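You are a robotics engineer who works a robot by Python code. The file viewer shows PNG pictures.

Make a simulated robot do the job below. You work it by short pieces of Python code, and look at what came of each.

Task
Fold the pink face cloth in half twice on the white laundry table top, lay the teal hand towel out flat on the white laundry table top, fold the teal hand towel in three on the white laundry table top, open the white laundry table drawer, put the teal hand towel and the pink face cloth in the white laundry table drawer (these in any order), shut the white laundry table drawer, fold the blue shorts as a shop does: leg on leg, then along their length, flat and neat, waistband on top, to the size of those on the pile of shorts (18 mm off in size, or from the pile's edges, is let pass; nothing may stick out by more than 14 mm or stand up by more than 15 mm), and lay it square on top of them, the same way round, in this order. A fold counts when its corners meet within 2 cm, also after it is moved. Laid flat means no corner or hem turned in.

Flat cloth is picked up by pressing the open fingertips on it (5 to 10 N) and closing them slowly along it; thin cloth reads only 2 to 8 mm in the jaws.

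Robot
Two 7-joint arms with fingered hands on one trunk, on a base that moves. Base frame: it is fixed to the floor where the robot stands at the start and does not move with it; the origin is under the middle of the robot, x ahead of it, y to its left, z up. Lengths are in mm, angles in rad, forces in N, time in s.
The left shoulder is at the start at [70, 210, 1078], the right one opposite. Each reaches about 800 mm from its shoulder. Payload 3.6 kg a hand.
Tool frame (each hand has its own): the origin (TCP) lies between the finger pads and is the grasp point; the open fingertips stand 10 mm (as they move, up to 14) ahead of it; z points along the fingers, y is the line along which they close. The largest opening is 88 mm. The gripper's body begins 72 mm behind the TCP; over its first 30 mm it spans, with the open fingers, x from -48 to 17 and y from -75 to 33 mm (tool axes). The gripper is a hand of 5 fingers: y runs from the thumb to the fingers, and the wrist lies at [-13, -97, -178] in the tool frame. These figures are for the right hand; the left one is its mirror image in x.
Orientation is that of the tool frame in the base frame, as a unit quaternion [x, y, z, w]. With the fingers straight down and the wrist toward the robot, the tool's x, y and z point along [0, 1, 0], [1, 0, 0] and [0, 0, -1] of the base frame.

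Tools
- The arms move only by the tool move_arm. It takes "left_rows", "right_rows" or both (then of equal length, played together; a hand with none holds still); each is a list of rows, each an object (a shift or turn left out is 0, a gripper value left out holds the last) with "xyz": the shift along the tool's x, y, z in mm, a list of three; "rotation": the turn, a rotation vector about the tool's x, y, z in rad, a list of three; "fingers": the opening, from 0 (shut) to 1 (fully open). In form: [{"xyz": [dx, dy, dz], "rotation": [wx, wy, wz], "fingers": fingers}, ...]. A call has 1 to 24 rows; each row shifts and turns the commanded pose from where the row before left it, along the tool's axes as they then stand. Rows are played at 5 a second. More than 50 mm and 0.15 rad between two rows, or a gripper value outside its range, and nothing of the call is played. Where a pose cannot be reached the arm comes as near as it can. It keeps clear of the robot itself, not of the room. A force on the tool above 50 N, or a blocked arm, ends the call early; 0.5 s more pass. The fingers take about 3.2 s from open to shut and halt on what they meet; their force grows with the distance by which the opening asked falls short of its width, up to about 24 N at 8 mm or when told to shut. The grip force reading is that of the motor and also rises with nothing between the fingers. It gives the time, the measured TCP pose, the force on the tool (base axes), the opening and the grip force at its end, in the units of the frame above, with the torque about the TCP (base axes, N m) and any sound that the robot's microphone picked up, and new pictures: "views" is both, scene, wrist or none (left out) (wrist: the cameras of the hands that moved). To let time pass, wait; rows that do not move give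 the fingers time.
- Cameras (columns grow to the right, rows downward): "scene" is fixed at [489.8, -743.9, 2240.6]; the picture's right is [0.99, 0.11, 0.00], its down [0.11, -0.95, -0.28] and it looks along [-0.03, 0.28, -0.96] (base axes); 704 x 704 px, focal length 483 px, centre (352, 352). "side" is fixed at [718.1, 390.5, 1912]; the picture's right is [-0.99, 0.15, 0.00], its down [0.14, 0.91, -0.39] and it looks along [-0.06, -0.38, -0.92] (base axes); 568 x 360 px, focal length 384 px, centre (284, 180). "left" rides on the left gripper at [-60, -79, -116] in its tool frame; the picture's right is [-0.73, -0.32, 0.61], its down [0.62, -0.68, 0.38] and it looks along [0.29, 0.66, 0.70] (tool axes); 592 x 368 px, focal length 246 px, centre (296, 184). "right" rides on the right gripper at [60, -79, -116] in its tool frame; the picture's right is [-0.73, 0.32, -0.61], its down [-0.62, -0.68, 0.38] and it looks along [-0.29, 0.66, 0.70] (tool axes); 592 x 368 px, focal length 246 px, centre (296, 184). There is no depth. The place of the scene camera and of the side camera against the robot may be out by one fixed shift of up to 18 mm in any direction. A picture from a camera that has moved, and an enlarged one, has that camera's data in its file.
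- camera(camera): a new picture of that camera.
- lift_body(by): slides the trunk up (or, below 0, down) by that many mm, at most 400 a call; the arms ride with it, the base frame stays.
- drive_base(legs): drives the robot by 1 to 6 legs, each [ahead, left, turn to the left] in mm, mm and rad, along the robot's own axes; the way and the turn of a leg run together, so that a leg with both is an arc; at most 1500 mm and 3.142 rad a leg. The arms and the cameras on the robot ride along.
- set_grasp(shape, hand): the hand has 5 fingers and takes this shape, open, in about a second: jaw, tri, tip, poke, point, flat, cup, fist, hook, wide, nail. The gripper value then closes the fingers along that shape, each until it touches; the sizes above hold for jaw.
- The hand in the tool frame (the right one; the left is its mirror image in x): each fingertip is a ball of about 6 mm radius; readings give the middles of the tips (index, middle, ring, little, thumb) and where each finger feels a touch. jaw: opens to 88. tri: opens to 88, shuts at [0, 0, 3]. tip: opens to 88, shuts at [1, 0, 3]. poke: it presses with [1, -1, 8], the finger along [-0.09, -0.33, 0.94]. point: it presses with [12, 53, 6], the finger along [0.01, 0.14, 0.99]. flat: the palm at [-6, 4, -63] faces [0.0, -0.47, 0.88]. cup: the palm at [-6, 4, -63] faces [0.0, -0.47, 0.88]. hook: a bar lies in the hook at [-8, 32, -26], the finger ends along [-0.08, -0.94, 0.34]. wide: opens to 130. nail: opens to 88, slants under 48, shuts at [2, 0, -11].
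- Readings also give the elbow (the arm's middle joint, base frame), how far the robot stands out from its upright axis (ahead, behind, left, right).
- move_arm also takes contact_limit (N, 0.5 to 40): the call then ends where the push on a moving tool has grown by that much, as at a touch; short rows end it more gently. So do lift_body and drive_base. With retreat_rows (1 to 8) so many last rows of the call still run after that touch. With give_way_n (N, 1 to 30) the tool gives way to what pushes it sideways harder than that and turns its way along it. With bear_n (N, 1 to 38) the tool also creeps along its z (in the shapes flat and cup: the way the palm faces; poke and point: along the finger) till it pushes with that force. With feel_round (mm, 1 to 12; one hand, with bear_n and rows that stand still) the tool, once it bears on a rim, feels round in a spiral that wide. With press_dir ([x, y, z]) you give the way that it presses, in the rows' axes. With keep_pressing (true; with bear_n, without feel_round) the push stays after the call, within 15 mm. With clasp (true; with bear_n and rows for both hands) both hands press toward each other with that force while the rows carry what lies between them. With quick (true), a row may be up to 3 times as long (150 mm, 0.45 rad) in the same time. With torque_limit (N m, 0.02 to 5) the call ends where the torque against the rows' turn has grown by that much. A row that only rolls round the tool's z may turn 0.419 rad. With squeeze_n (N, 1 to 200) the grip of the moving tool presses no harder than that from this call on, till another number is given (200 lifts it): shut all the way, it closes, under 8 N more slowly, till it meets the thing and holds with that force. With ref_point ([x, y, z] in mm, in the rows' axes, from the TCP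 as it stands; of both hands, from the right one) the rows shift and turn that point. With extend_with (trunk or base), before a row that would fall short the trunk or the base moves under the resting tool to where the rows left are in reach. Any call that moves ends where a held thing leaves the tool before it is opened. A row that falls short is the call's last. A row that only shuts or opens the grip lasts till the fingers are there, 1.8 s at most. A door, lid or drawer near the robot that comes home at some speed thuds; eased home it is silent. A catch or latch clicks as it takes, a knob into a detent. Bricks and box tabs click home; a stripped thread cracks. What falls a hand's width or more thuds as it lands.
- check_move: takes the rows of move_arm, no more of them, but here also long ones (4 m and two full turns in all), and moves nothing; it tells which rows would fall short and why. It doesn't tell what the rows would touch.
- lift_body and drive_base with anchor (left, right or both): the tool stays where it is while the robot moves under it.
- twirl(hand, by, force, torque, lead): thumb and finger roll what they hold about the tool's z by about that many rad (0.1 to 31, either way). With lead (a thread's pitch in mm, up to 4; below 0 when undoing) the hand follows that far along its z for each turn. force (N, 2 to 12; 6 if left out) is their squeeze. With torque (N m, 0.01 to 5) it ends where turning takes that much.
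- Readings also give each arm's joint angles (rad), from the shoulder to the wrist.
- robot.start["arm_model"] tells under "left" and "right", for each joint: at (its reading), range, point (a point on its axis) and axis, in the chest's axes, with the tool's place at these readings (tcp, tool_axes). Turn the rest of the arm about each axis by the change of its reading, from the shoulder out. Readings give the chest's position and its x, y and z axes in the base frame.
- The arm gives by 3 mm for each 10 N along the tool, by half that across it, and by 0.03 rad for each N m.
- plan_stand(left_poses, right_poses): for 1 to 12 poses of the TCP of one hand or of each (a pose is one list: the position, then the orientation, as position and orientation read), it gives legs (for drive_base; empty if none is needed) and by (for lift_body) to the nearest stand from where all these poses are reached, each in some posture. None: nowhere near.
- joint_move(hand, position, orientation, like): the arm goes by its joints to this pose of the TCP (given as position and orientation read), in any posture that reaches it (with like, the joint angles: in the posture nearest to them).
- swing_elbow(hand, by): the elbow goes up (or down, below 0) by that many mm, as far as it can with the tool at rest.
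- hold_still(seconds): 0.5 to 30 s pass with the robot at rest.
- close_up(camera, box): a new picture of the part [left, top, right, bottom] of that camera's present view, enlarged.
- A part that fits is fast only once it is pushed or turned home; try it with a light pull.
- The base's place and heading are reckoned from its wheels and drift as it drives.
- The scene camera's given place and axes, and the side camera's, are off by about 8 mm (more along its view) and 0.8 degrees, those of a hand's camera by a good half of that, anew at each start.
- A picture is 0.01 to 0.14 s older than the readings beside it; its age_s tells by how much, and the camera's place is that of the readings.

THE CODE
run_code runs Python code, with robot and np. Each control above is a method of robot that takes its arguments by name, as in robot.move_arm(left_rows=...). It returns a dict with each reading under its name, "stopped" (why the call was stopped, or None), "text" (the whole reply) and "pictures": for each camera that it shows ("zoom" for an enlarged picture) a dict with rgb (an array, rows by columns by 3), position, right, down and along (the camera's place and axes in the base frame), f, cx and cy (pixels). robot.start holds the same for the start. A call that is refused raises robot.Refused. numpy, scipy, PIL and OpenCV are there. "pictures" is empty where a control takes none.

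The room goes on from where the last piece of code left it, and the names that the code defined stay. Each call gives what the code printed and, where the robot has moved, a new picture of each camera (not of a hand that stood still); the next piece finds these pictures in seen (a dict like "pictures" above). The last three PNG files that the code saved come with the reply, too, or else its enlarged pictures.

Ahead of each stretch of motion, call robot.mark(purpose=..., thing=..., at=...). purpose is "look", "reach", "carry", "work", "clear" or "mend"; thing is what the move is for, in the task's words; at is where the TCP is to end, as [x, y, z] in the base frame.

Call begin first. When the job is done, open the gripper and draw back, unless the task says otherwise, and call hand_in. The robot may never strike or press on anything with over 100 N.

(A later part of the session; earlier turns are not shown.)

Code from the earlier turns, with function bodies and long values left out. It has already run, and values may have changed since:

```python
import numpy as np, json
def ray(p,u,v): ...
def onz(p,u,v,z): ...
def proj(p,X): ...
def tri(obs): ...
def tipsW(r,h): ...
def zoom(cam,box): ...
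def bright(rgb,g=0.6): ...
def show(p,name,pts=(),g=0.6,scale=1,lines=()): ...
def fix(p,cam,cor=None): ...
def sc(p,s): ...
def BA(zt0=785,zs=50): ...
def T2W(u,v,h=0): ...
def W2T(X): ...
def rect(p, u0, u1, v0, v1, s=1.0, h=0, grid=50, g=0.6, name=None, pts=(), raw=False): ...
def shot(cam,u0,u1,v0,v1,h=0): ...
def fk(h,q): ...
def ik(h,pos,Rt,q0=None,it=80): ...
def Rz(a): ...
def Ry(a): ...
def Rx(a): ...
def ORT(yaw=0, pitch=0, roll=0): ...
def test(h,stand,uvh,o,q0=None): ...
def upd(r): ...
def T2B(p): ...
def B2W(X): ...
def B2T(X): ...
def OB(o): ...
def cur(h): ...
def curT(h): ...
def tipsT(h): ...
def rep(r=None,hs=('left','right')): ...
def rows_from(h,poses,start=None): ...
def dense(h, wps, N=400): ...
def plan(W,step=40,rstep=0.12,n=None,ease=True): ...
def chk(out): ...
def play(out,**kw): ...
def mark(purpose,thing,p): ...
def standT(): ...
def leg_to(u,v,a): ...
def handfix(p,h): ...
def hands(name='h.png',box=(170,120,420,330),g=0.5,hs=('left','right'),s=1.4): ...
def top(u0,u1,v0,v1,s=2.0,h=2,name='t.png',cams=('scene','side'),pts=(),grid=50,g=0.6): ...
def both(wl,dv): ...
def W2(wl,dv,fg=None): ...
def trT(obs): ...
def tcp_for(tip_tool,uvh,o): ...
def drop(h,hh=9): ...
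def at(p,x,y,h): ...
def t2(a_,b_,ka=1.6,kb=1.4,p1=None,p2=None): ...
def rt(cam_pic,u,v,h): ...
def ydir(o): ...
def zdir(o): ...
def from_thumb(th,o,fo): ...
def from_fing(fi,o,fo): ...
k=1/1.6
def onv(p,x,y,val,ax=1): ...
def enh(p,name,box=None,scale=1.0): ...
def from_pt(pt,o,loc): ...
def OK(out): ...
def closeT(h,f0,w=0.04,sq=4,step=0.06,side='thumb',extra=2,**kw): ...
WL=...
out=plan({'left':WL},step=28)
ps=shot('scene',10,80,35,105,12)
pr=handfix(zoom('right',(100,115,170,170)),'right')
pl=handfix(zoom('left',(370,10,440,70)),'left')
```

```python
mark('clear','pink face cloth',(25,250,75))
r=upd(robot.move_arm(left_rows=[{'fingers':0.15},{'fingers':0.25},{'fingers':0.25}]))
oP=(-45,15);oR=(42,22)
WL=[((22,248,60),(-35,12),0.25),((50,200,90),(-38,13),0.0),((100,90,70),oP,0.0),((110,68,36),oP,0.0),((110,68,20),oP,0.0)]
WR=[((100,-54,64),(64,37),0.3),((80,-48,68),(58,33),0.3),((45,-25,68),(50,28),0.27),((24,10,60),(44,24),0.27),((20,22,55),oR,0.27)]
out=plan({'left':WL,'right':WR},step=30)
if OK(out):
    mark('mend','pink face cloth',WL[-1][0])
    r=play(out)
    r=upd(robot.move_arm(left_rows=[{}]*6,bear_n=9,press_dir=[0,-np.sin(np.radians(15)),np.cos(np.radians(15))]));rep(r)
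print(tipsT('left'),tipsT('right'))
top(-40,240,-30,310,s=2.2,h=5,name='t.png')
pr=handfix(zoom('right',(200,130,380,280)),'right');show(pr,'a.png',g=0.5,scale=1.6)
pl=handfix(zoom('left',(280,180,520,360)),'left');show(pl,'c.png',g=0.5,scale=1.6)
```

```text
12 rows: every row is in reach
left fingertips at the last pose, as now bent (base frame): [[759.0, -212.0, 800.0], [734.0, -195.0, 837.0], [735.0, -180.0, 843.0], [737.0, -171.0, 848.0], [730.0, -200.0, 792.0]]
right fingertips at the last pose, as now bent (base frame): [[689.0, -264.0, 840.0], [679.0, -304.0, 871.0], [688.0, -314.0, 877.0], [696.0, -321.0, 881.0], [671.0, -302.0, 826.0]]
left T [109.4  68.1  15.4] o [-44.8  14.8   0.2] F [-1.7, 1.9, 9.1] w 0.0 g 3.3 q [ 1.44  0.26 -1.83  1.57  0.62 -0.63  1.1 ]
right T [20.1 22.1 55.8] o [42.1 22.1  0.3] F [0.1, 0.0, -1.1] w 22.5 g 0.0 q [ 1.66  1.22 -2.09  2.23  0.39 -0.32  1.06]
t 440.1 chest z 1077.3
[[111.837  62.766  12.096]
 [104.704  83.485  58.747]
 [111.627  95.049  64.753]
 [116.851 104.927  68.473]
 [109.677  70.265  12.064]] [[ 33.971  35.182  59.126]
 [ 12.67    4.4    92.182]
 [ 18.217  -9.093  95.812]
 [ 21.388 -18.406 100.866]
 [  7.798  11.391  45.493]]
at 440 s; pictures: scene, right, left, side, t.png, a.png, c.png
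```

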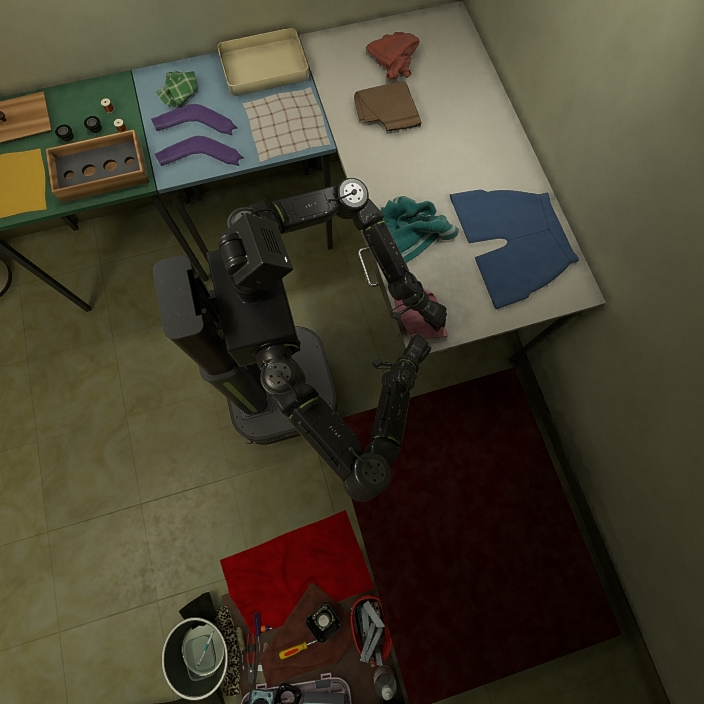

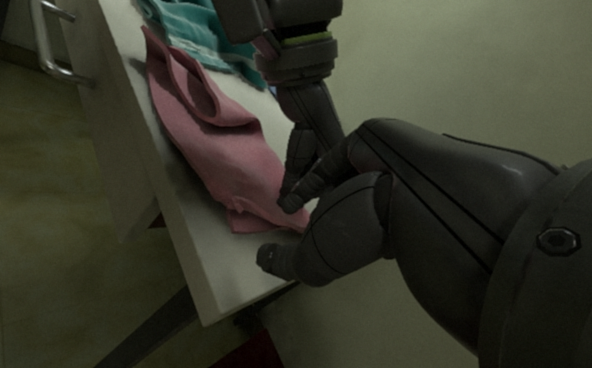

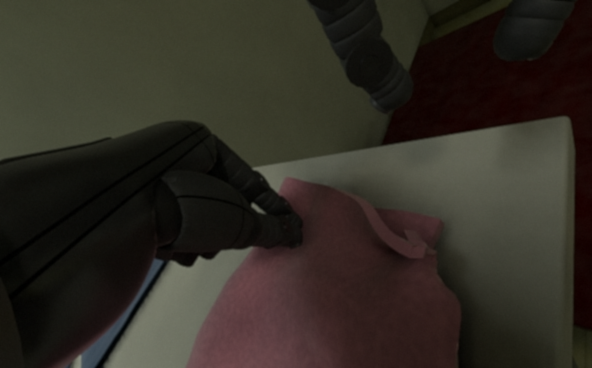

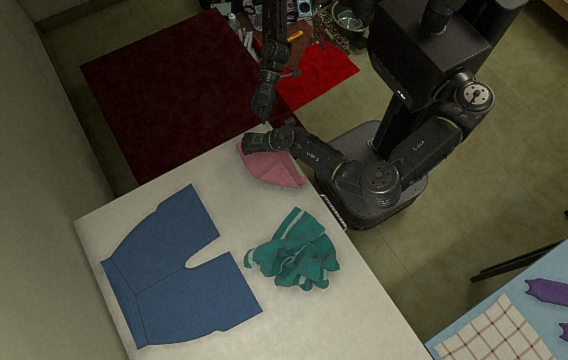

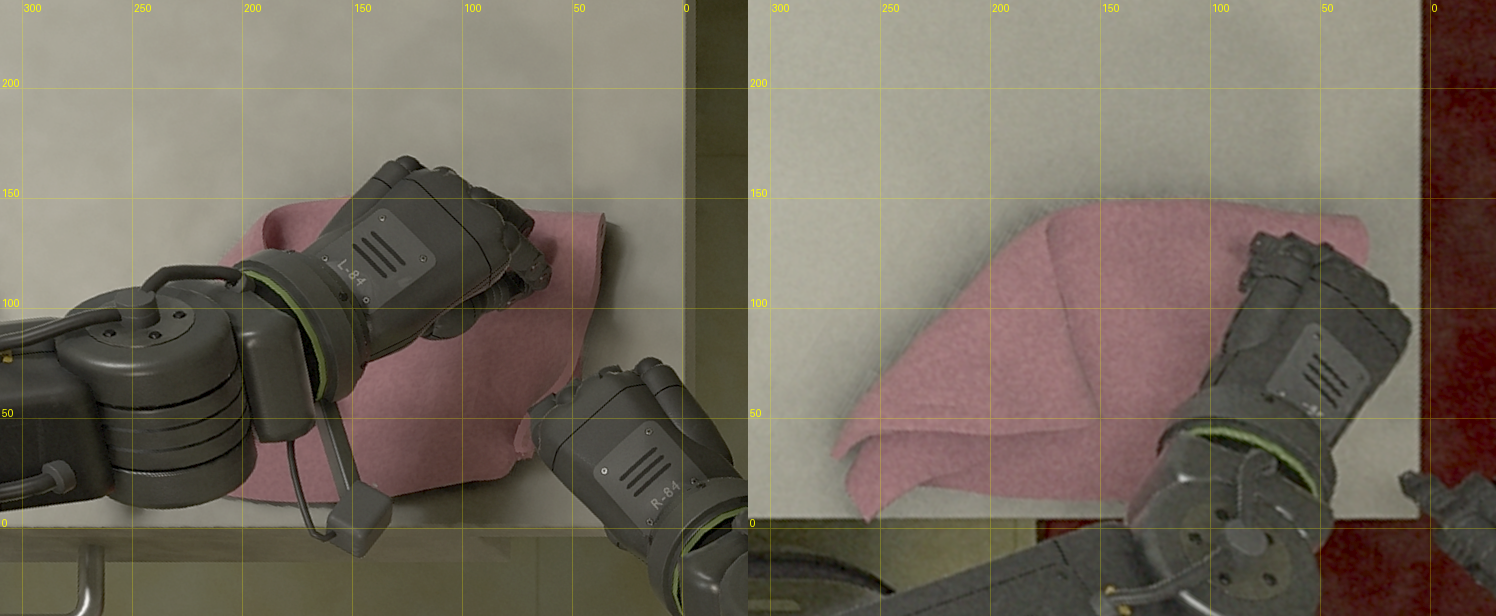

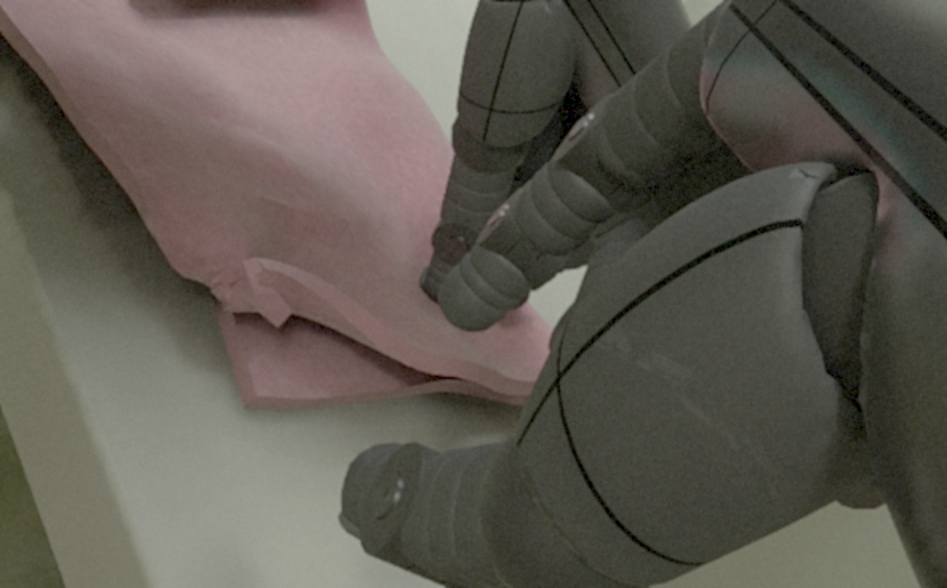

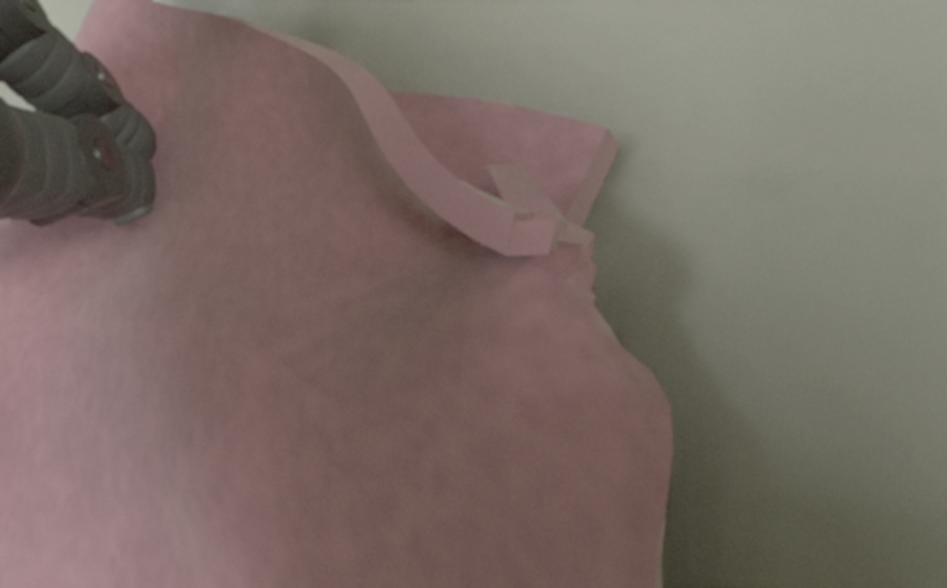

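```python
print('tipA',trT([(pr,278*k,327*k),(pl,528*k,166*k)]),'tipB',trT([(pr,293*k,313*k),(pl,490*k,168*k)]),'hp',trT([(pr,248*k,262*k),(pl,549*k,250*k)]),'BR',trT([(pr,248*k,405*k),(pl,618*k,143*k)]))
WR=[((30,50,48),oR,0.27),((38,66,32),oR,0.27),((38,66.5,17),oR,0.27)]
out=plan({'right':WR},step=16)
if OK(out):
    mark('mend','pink face cloth',WR[-1][0])
    r=play(out);rep(r)
print(tipsT('right'))
pr=handfix(zoom('right',(220,160,380,300)),'right');show(pr,'a.png',g=0.5,scale=1.6)
pl=handfix(zoom('left',(340,170,500,300)),'left');show(pl,'c.png',g=0.5,scale=1.6)
```

```text
tipA (array([40.5, 59.1, 14.3]), [1.2, 1.2]) tipB (array([43.5, 60.8, 16.6]), [1.0, 1.0]) hp (array([33.3, 70.1, 20.9]), [1.1, 1.1]) BR (array([37.3, 49.4,  1.6]), [1.2, 1.2])
7 rows: every row is in reach
right fingertips at the last pose, as now bent (base frame): [[687.0, -220.0, 800.0], [678.0, -256.0, 833.0], [688.0, -266.0, 837.0], [695.0, -273.0, 842.0], [672.0, -251.0, 787.0]]
left T [109.9  68.4  15.6] o [-45.   14.7   0.2] F [-1.9, 1.5, 7.8] w 0.0 g 4.4 q [ 1.45  0.27 -1.84  1.57  0.62 -0.63  1.09]
right T [37.3 65.9 17.4] o [41.9 22.  -0.2] F [0.2, -0.6, 1.4] w 22.5 g 0.1 q [ 1.4   1.04 -1.91  2.14  0.18 -0.43  1.22]
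t 442.0 chest z 1077.3
[[51.226 78.867 20.686]
 [29.529 48.524 53.889]
 [34.953 35.018 57.657]
 [38.028 25.723 62.802]
 [25.704 55.191  8.333]]
at 442 s; pictures: scene, right, side, a.png, c.png
```

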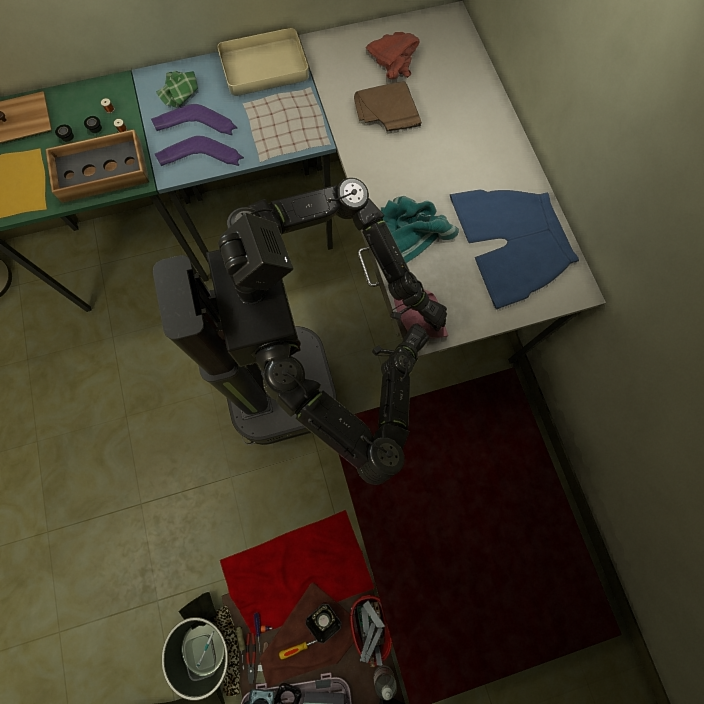

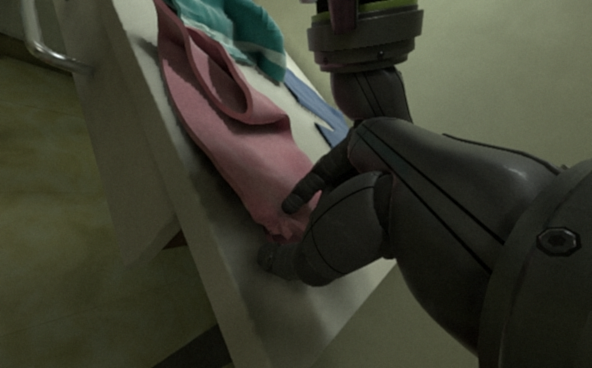

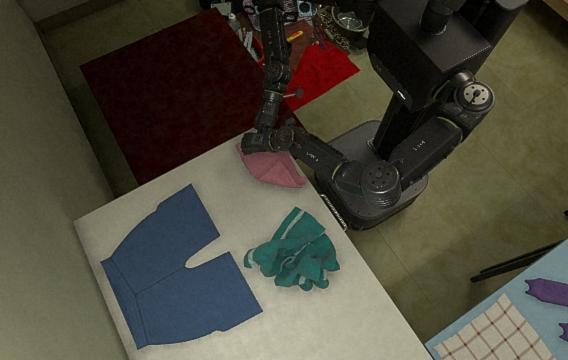

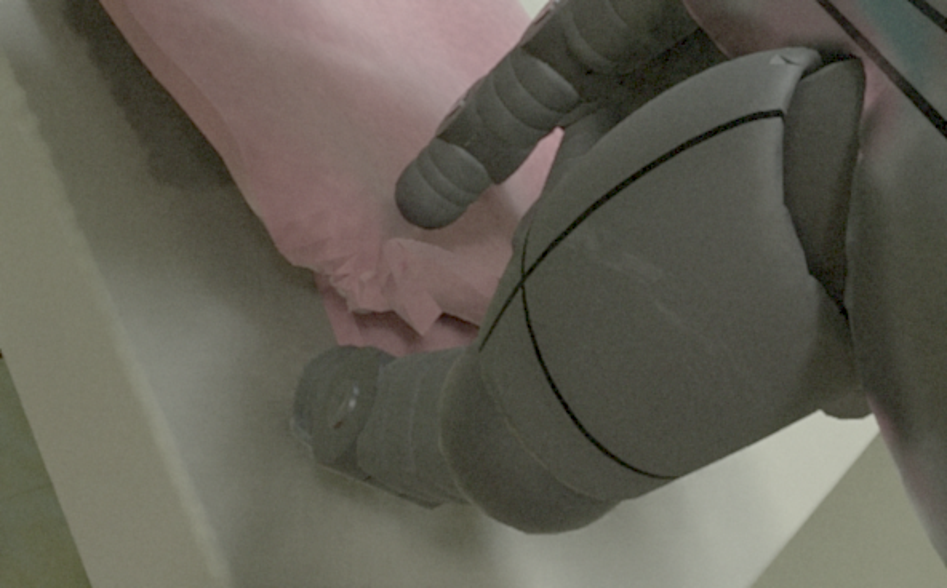

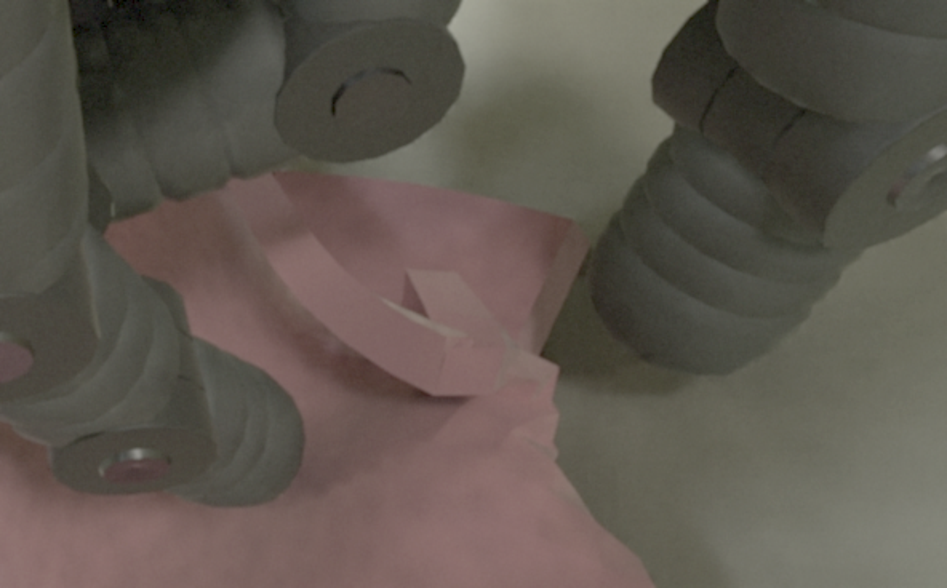

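```python
out=plan({'right':[((40,64.5,19),oR,0.27)]},n=1,ease=False)
mark('mend','pink face cloth',(40,64.5,19))
r=play(out)
r=closeT('right',0.27,sq=2,side='mid',extra=4);rep(r)
print(tipsT('right'))
pr=handfix(zoom('right',(220,160,380,300)),'right');show(pr,'a.png',g=0.5,scale=1.6)
pl=handfix(zoom('left',(340,170,500,300)),'left');show(pl,'c.png',g=0.5,scale=1.6)
```

```text
left T [110.   68.4  15.6] o [-45.   14.7   0.2] F [-2.0, 1.3, 8.0] w 0.0 g 4.4 q [ 1.45  0.27 -1.84  1.57  0.62 -0.63  1.09]
right T [40.6 65.1 18.5] o [41.9 21.7  0.2] F [0.3, -0.4, -0.6] w 8.1 g 1.3 q [ 1.42  1.04 -1.92  2.12  0.21 -0.41  1.21]
t 445.5 chest z 1077.3
[[46.557 72.138 18.804]
 [30.786 47.333 57.992]
 [37.473 33.965 62.512]
 [42.253 25.606 67.06 ]
 [34.43  59.504 12.385]]
at 445 s; pictures: scene, right, side, a.png, c.png
```

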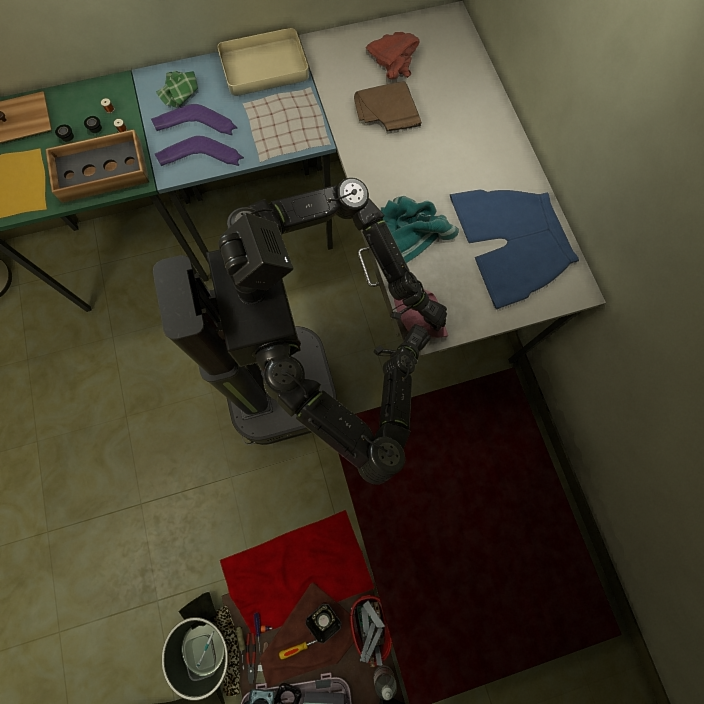

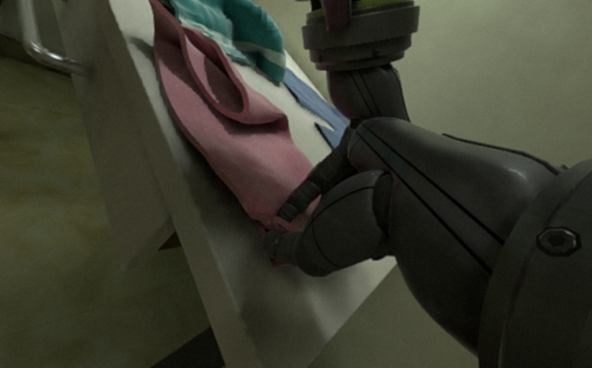

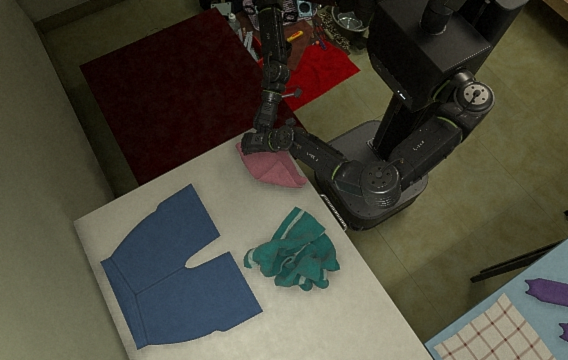

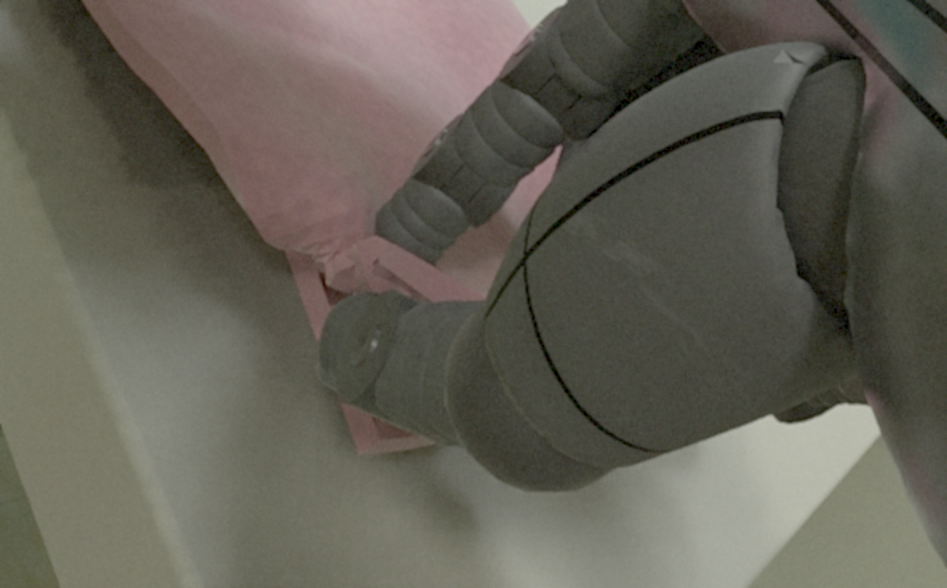

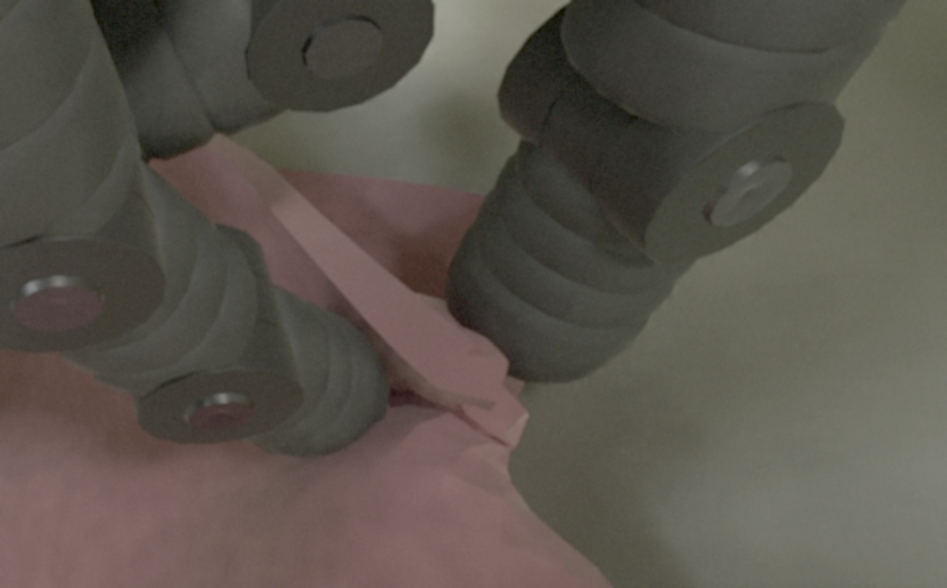

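```python
oR2=(75,32)
WR=[((34,62,20),(60,28),None),((26,60,20),oR2,None),((20,60,20),oR2,None)]
out=plan({'right':WR},n=10)
if OK(out):
    mark('mend','pink face cloth',WR[-1][0])
    r=play(out,contact_limit=7);rep(r)
print(tipsT('right'))
pr=handfix(zoom('right',(220,160,380,300)),'right');show(pr,'a.png',g=0.5,scale=1.6)
pl=handfix(zoom('left',(370,150,560,300)),'left');show(pl,'c.png',g=0.5,scale=1.6)
```

```text
10 rows: every row is in reach
right fingertips at the last pose, as now bent (base frame): [[663.0, -241.0, 802.0], [675.0, -273.0, 835.0], [690.0, -276.0, 839.0], [700.0, -279.0, 843.0], [666.0, -256.0, 793.0]]
STOPPED: stopped in row 10 (right hand): the held thing left the tool; the commanded pose is now the measured one
left T [110.1  68.3  16.2] o [-45.   14.7   0.2] F [-0.7, 0.6, 4.8] w 0.0 g 3.9 q [ 1.45  0.27 -1.83  1.58  0.63 -0.63  1.09]
right T [20.1 59.7 19.3] o [75.2 32.1 -0.3] F [0.2, 0.0, -0.6] w 0.0 g 2.0 q [ 1.52  1.03 -2.09  1.83  0.09  0.44  1.08]
t 448.7 chest z 1075.4
[[20.536 64.92  18.849]
 [20.708 34.275 52.276]
 [32.127 25.182 57.872]
 [40.291 18.971 60.542]
 [18.875 56.683 13.591]]
at 449 s; pictures: scene, right, side, a.png, c.png
```

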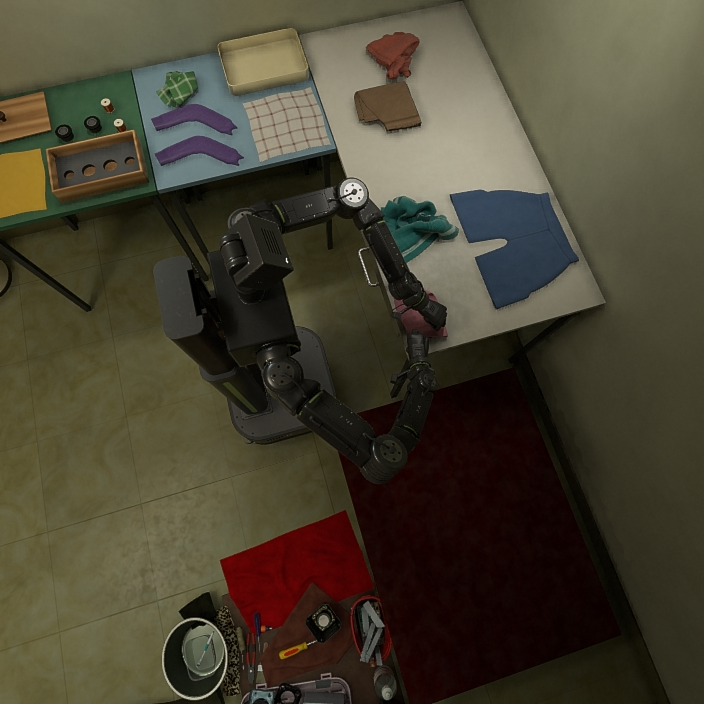

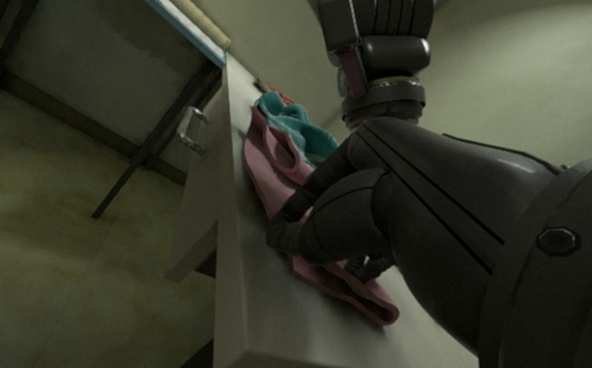

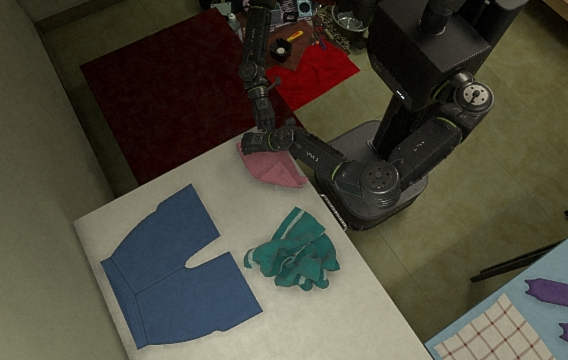

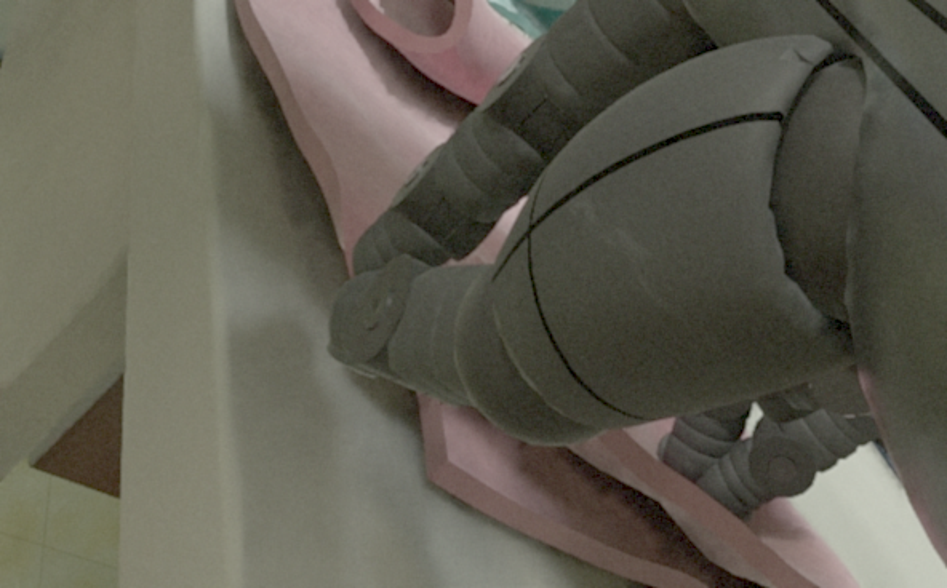

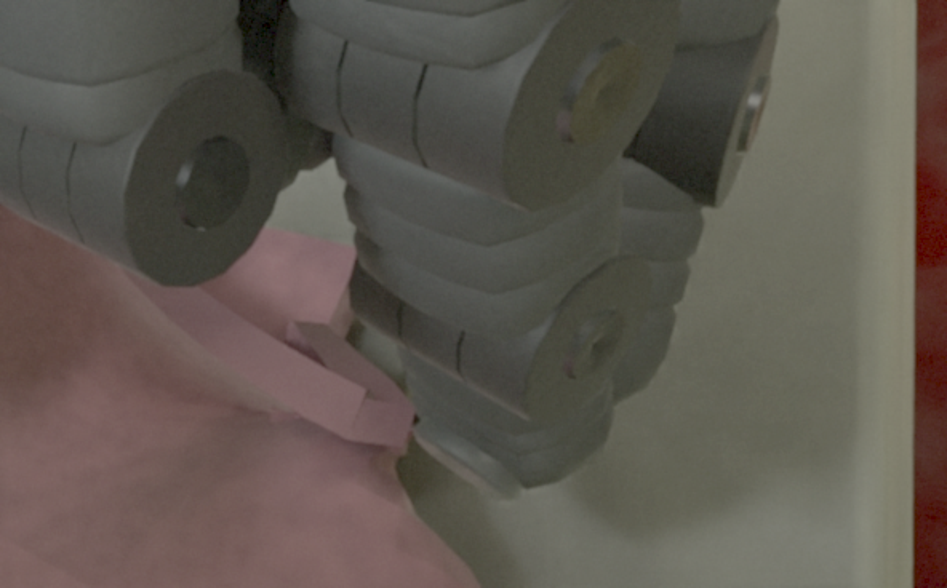

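```python
oR3=(72,38)
WR=[((22,52,34),(74,34),0.28),((42,50,42),oR3,0.28),((57,54,32),oR3,0.28),((58,60,21),oR3,0.28)]
out=plan({'right':WR},step=12)
if OK(out):
    mark('mend','pink face cloth',WR[-1][0])
    r=play(out)
    r=upd(robot.move_arm(left_rows=[{}]*3,bear_n=10,press_dir=[0,-np.sin(np.radians(15)),np.cos(np.radians(15))]));rep(r)
print(tipsT('right'))
pr=handfix(zoom('right',(200,160,380,300)),'right');show(pr,'a.png',g=0.5,scale=1.6)
pl=handfix(zoom('left',(310,150,500,300)),'left');show(pl,'c.png',g=0.5,scale=1.6)
```

```text
8 rows: every row is in reach
right fingertips at the last pose, as now bent (base frame): [[698.0, -229.0, 800.0], [708.0, -261.0, 832.0], [723.0, -267.0, 835.0], [732.0, -270.0, 839.0], [699.0, -237.0, 795.0]]
left T [109.7  68.3  15.6] o [-45.   14.8   0.3] F [-0.6, 0.9, 7.7] w 0.0 g 3.9 q [ 1.45  0.27 -1.83  1.58  0.62 -0.63  1.09]
right T [57.6 60.4 22.3] o [72.1 37.8 -0.1] F [0.8, 0.3, 2.3] w 26.4 g 0.1 q [ 1.39  0.98 -1.95  1.69  0.2   0.52  0.99]
t 451.7 chest z 1075.6
[[62.985 75.585 31.537]
 [55.996 33.636 51.291]
 [66.833 21.353 56.349]
 [74.336 14.999 59.538]
 [53.35  48.004  9.475]]
at 452 s; pictures: scene, right, side, a.png, c.png
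```

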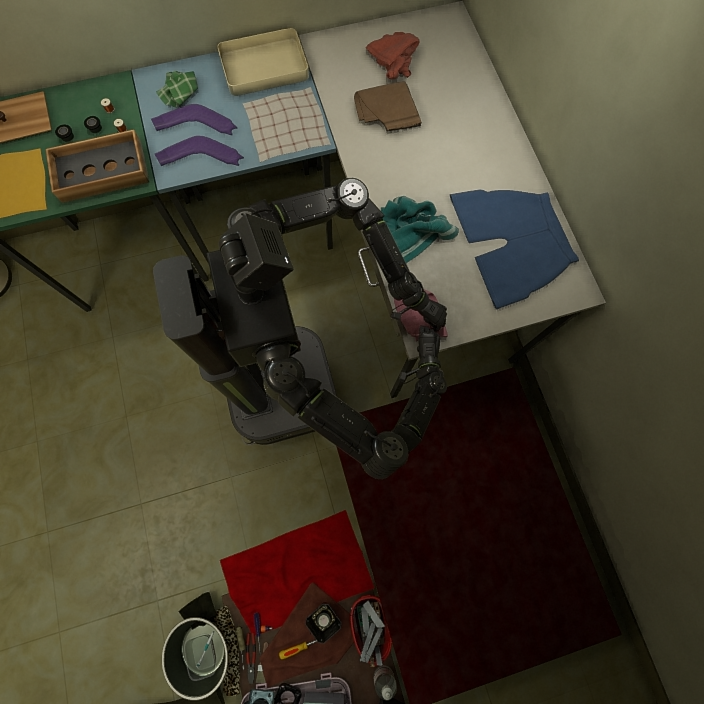

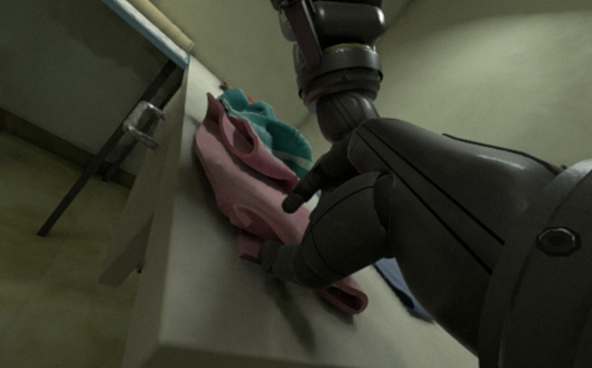

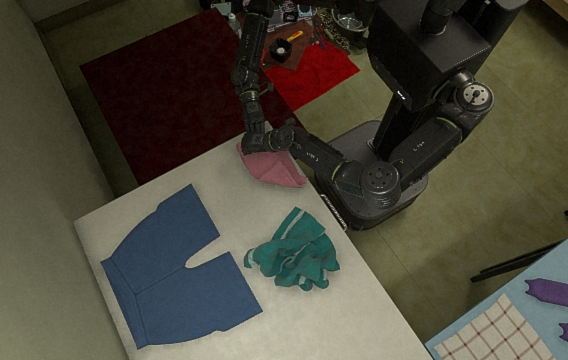

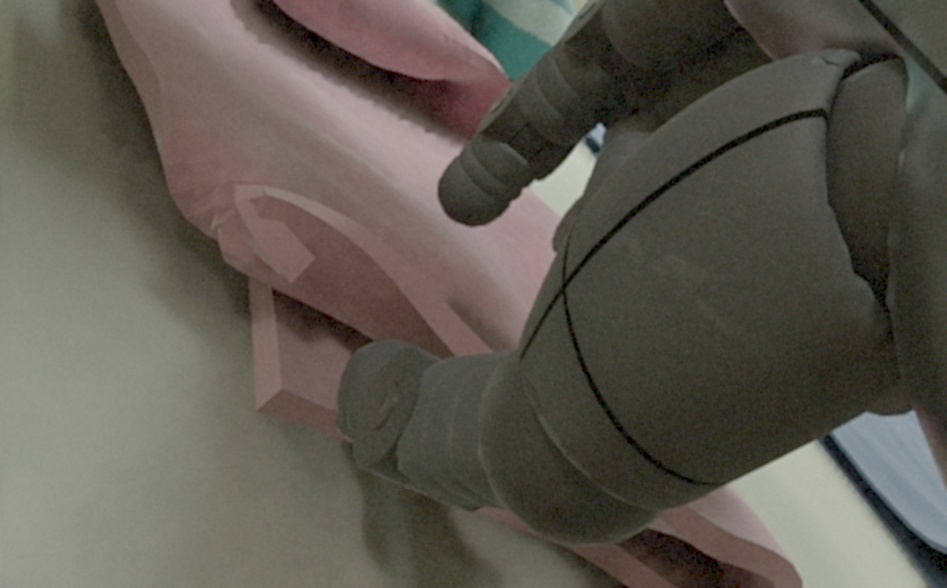

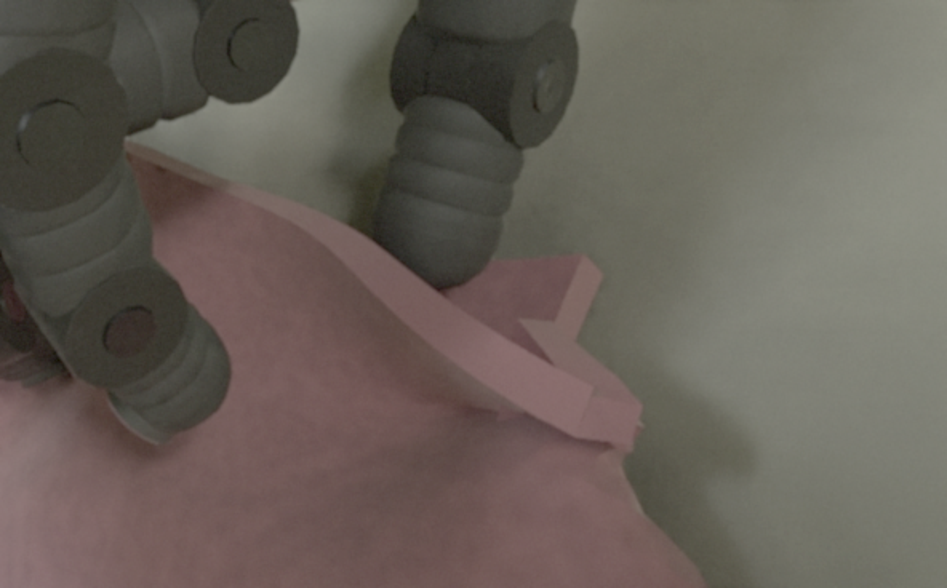

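```python
out=plan({'right':[((57,65,21),oR3,0)]},n=6,ease=False)
for rw,ff in zip(out['right_rows'],[0.22,0.16,0.1,0.05,0,0]): rw['fingers']=ff
out['right_rows']+= [{'fingers':0}]*3
mark('mend','pink face cloth',(38,63,21))
r=play(out,squeeze_n=2.5);rep(r)
pl=handfix(zoom('left',(310,150,500,300)),'left');show(pl,'b.png',g=0.5,scale=1.6)
out=plan({'right':[((38,64,21),(78,38),None)]},n=8)
if OK(out):
    r=play(out,contact_limit=7);rep(r)
print(tipsT('right'))
pr=handfix(zoom('right',(200,160,380,300)),'right');show(pr,'a.png',g=0.5,scale=1.6)
pl=handfix(zoom('left',(350,150,540,300)),'left');show(pl,'c.png',g=0.5,scale=1.6)
```

```text
left T [110.   68.3  15.3] o [-45.   14.8   0.2] F [-2.1, 0.3, 9.3] w 0.0 g 4.1 q [ 1.45  0.27 -1.83  1.57  0.63 -0.63  1.09]
right T [57.3 64.4 19.9] o [72.1 37.8 -0.1] F [0.4, 0.4, -0.1] w 0.0 g 3.0 q [ 1.38  0.97 -1.94  1.69  0.2   0.51  0.99]
t 454.1 chest z 1075.5
8 rows: every row is in reach
right fingertips at the last pose, as now bent (base frame): [[677.0, -232.0, 801.0], [691.0, -265.0, 833.0], [706.0, -269.0, 835.0], [717.0, -270.0, 840.0], [680.0, -242.0, 793.0]]
left T [109.7  68.3  15.6] o [-45.   14.7   0.2] F [-4.2, 0.1, 10.4] w 0.0 g 4.3 q [ 1.45  0.27 -1.83  1.58  0.63 -0.63  1.09]
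right T [38.7 64.5 21.2] o [77.7 38.2  0.3] F [5.5, 2.2, -0.6] w 0.0 g 3.0 q [ 1.41  0.98 -1.98  1.69  0.15  0.61  1.01]
t 456.3 chest z 1075.5
[[38.453 70.617 20.646]
 [39.668 35.268 53.168]
 [51.457 26.747 57.803]
 [60.773 19.594 60.927]
 [40.142 60.516 13.004]]
at 456 s; pictures: scene, right, side, b.png, a.png, c.png
```

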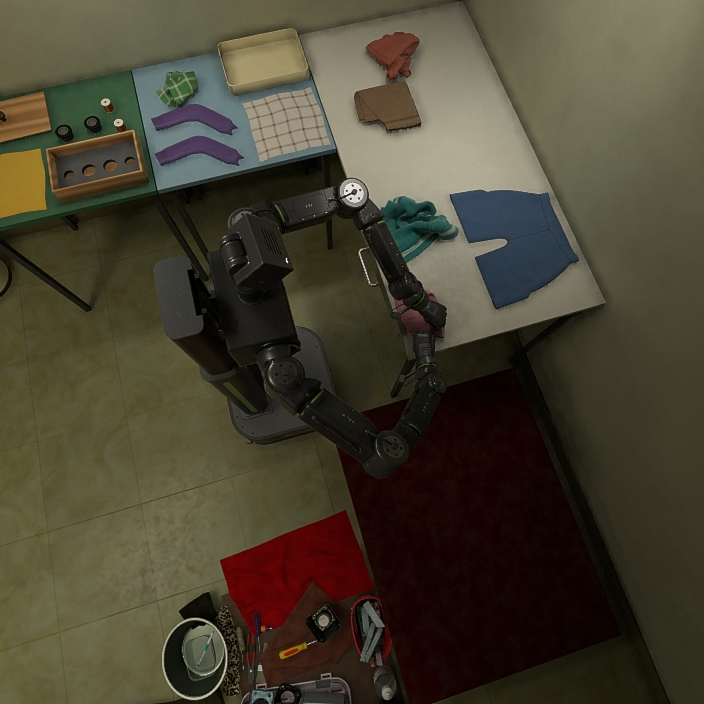

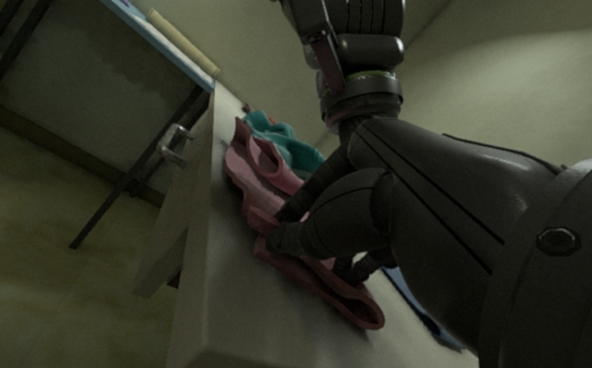

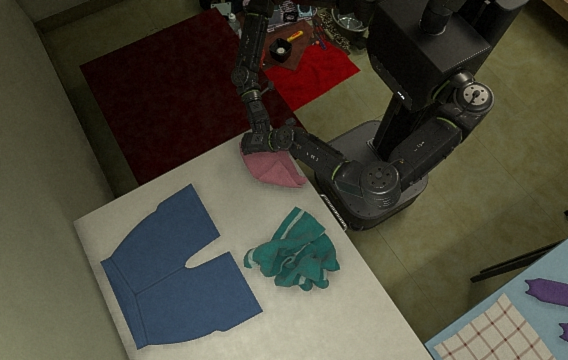

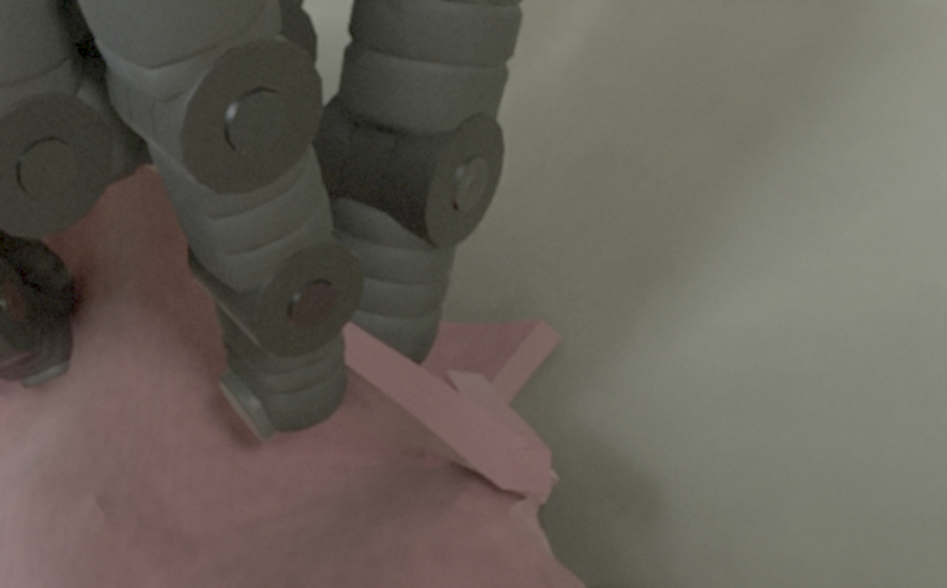

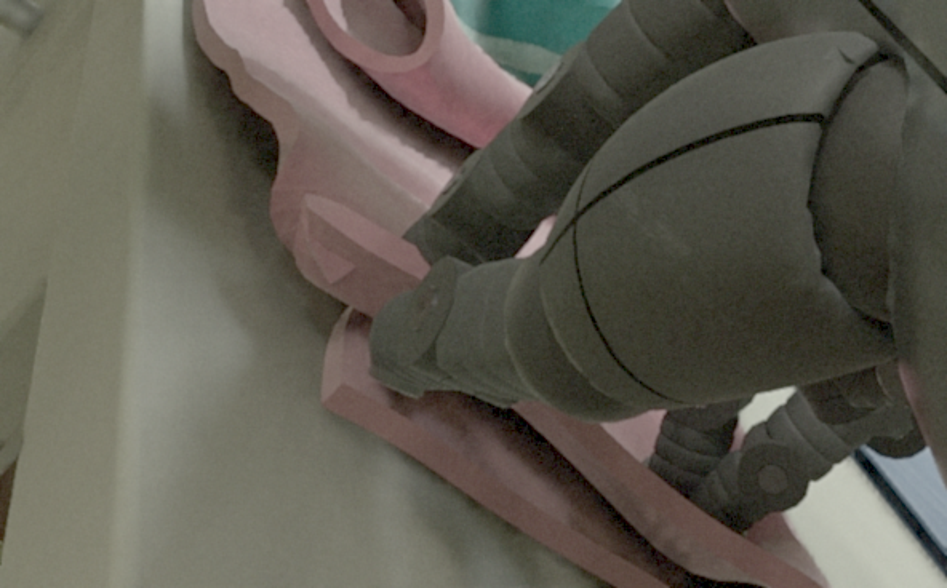

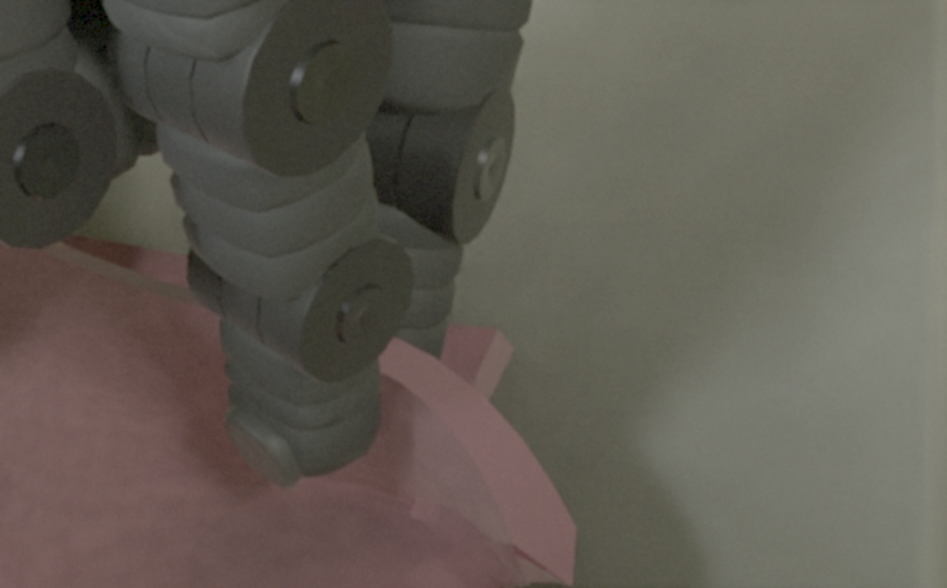

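```python
oR3=(78,38)
out=plan({'right':[((48,65,22),oR3,None)]},n=3,ease=False)
out['right_rows']+=[{'fingers':0.045}]*7
mark('mend','pink face cloth',(34,65,22))
r=play(out,squeeze_n=5);rep(r);print(tipsT('right')[[0,4]])
pr=handfix(zoom('right',(200,160,380,300)),'right');show(pr,'b.png',g=0.5,scale=1.6)
out=plan({'right':[((34,65,22),oR3,None)]},n=6)
if OK(out):
    r=play(out,contact_limit=5);rep(r)
print(tipsT('right')[[0,4]])
pr=handfix(zoom('right',(200,160,380,300)),'right');show(pr,'a.png',g=0.5,scale=1.6)
pl=handfix(zoom('left',(350,170,540,330)),'left');show(pl,'c.png',g=0.5,scale=1.6)
```

```text
left T [110.   68.3  15.4] o [-45.   14.8   0.2] F [-2.4, 0.7, 9.7] w 0.0 g 3.9 q [ 1.45  0.27 -1.83  1.57  0.63 -0.63  1.09]
right T [46.5 65.3 21.8] o [77.7 38.2  0.3] F [0.5, 0.4, -1.3] w 3.9 g 2.6 q [ 1.41  0.95 -1.98  1.65  0.15  0.63  1.02]
t 459.2 chest z 1075.5
[[46.58  72.858 23.983]
 [45.4   61.311 16.162]]
6 rows: every row is in reach
right fingertips at the last pose, as now bent (base frame): [[674.0, -232.0, 804.0], [688.0, -267.0, 835.0], [703.0, -270.0, 839.0], [714.0, -272.0, 842.0], [677.0, -243.0, 796.0]]
left T [109.9  68.1  15.5] o [-45.   14.8   0.2] F [-2.8, 0.1, 9.8] w 0.0 g 4.1 q [ 1.45  0.27 -1.83  1.58  0.63 -0.63  1.09]
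right T [34.6 64.7 22.1] o [78.1 37.8 -0.4] F [2.1, 0.8, -1.4] w 0.9 g 0.4 q [ 1.42  0.99 -1.99  1.71  0.14  0.59  1.01]
t 460.8 chest z 1075.5
[[34.659 73.38  23.87 ]
 [34.879 60.466 16.278]]
at 461 s; pictures: scene, right, side, b.png, a.png, c.png
```

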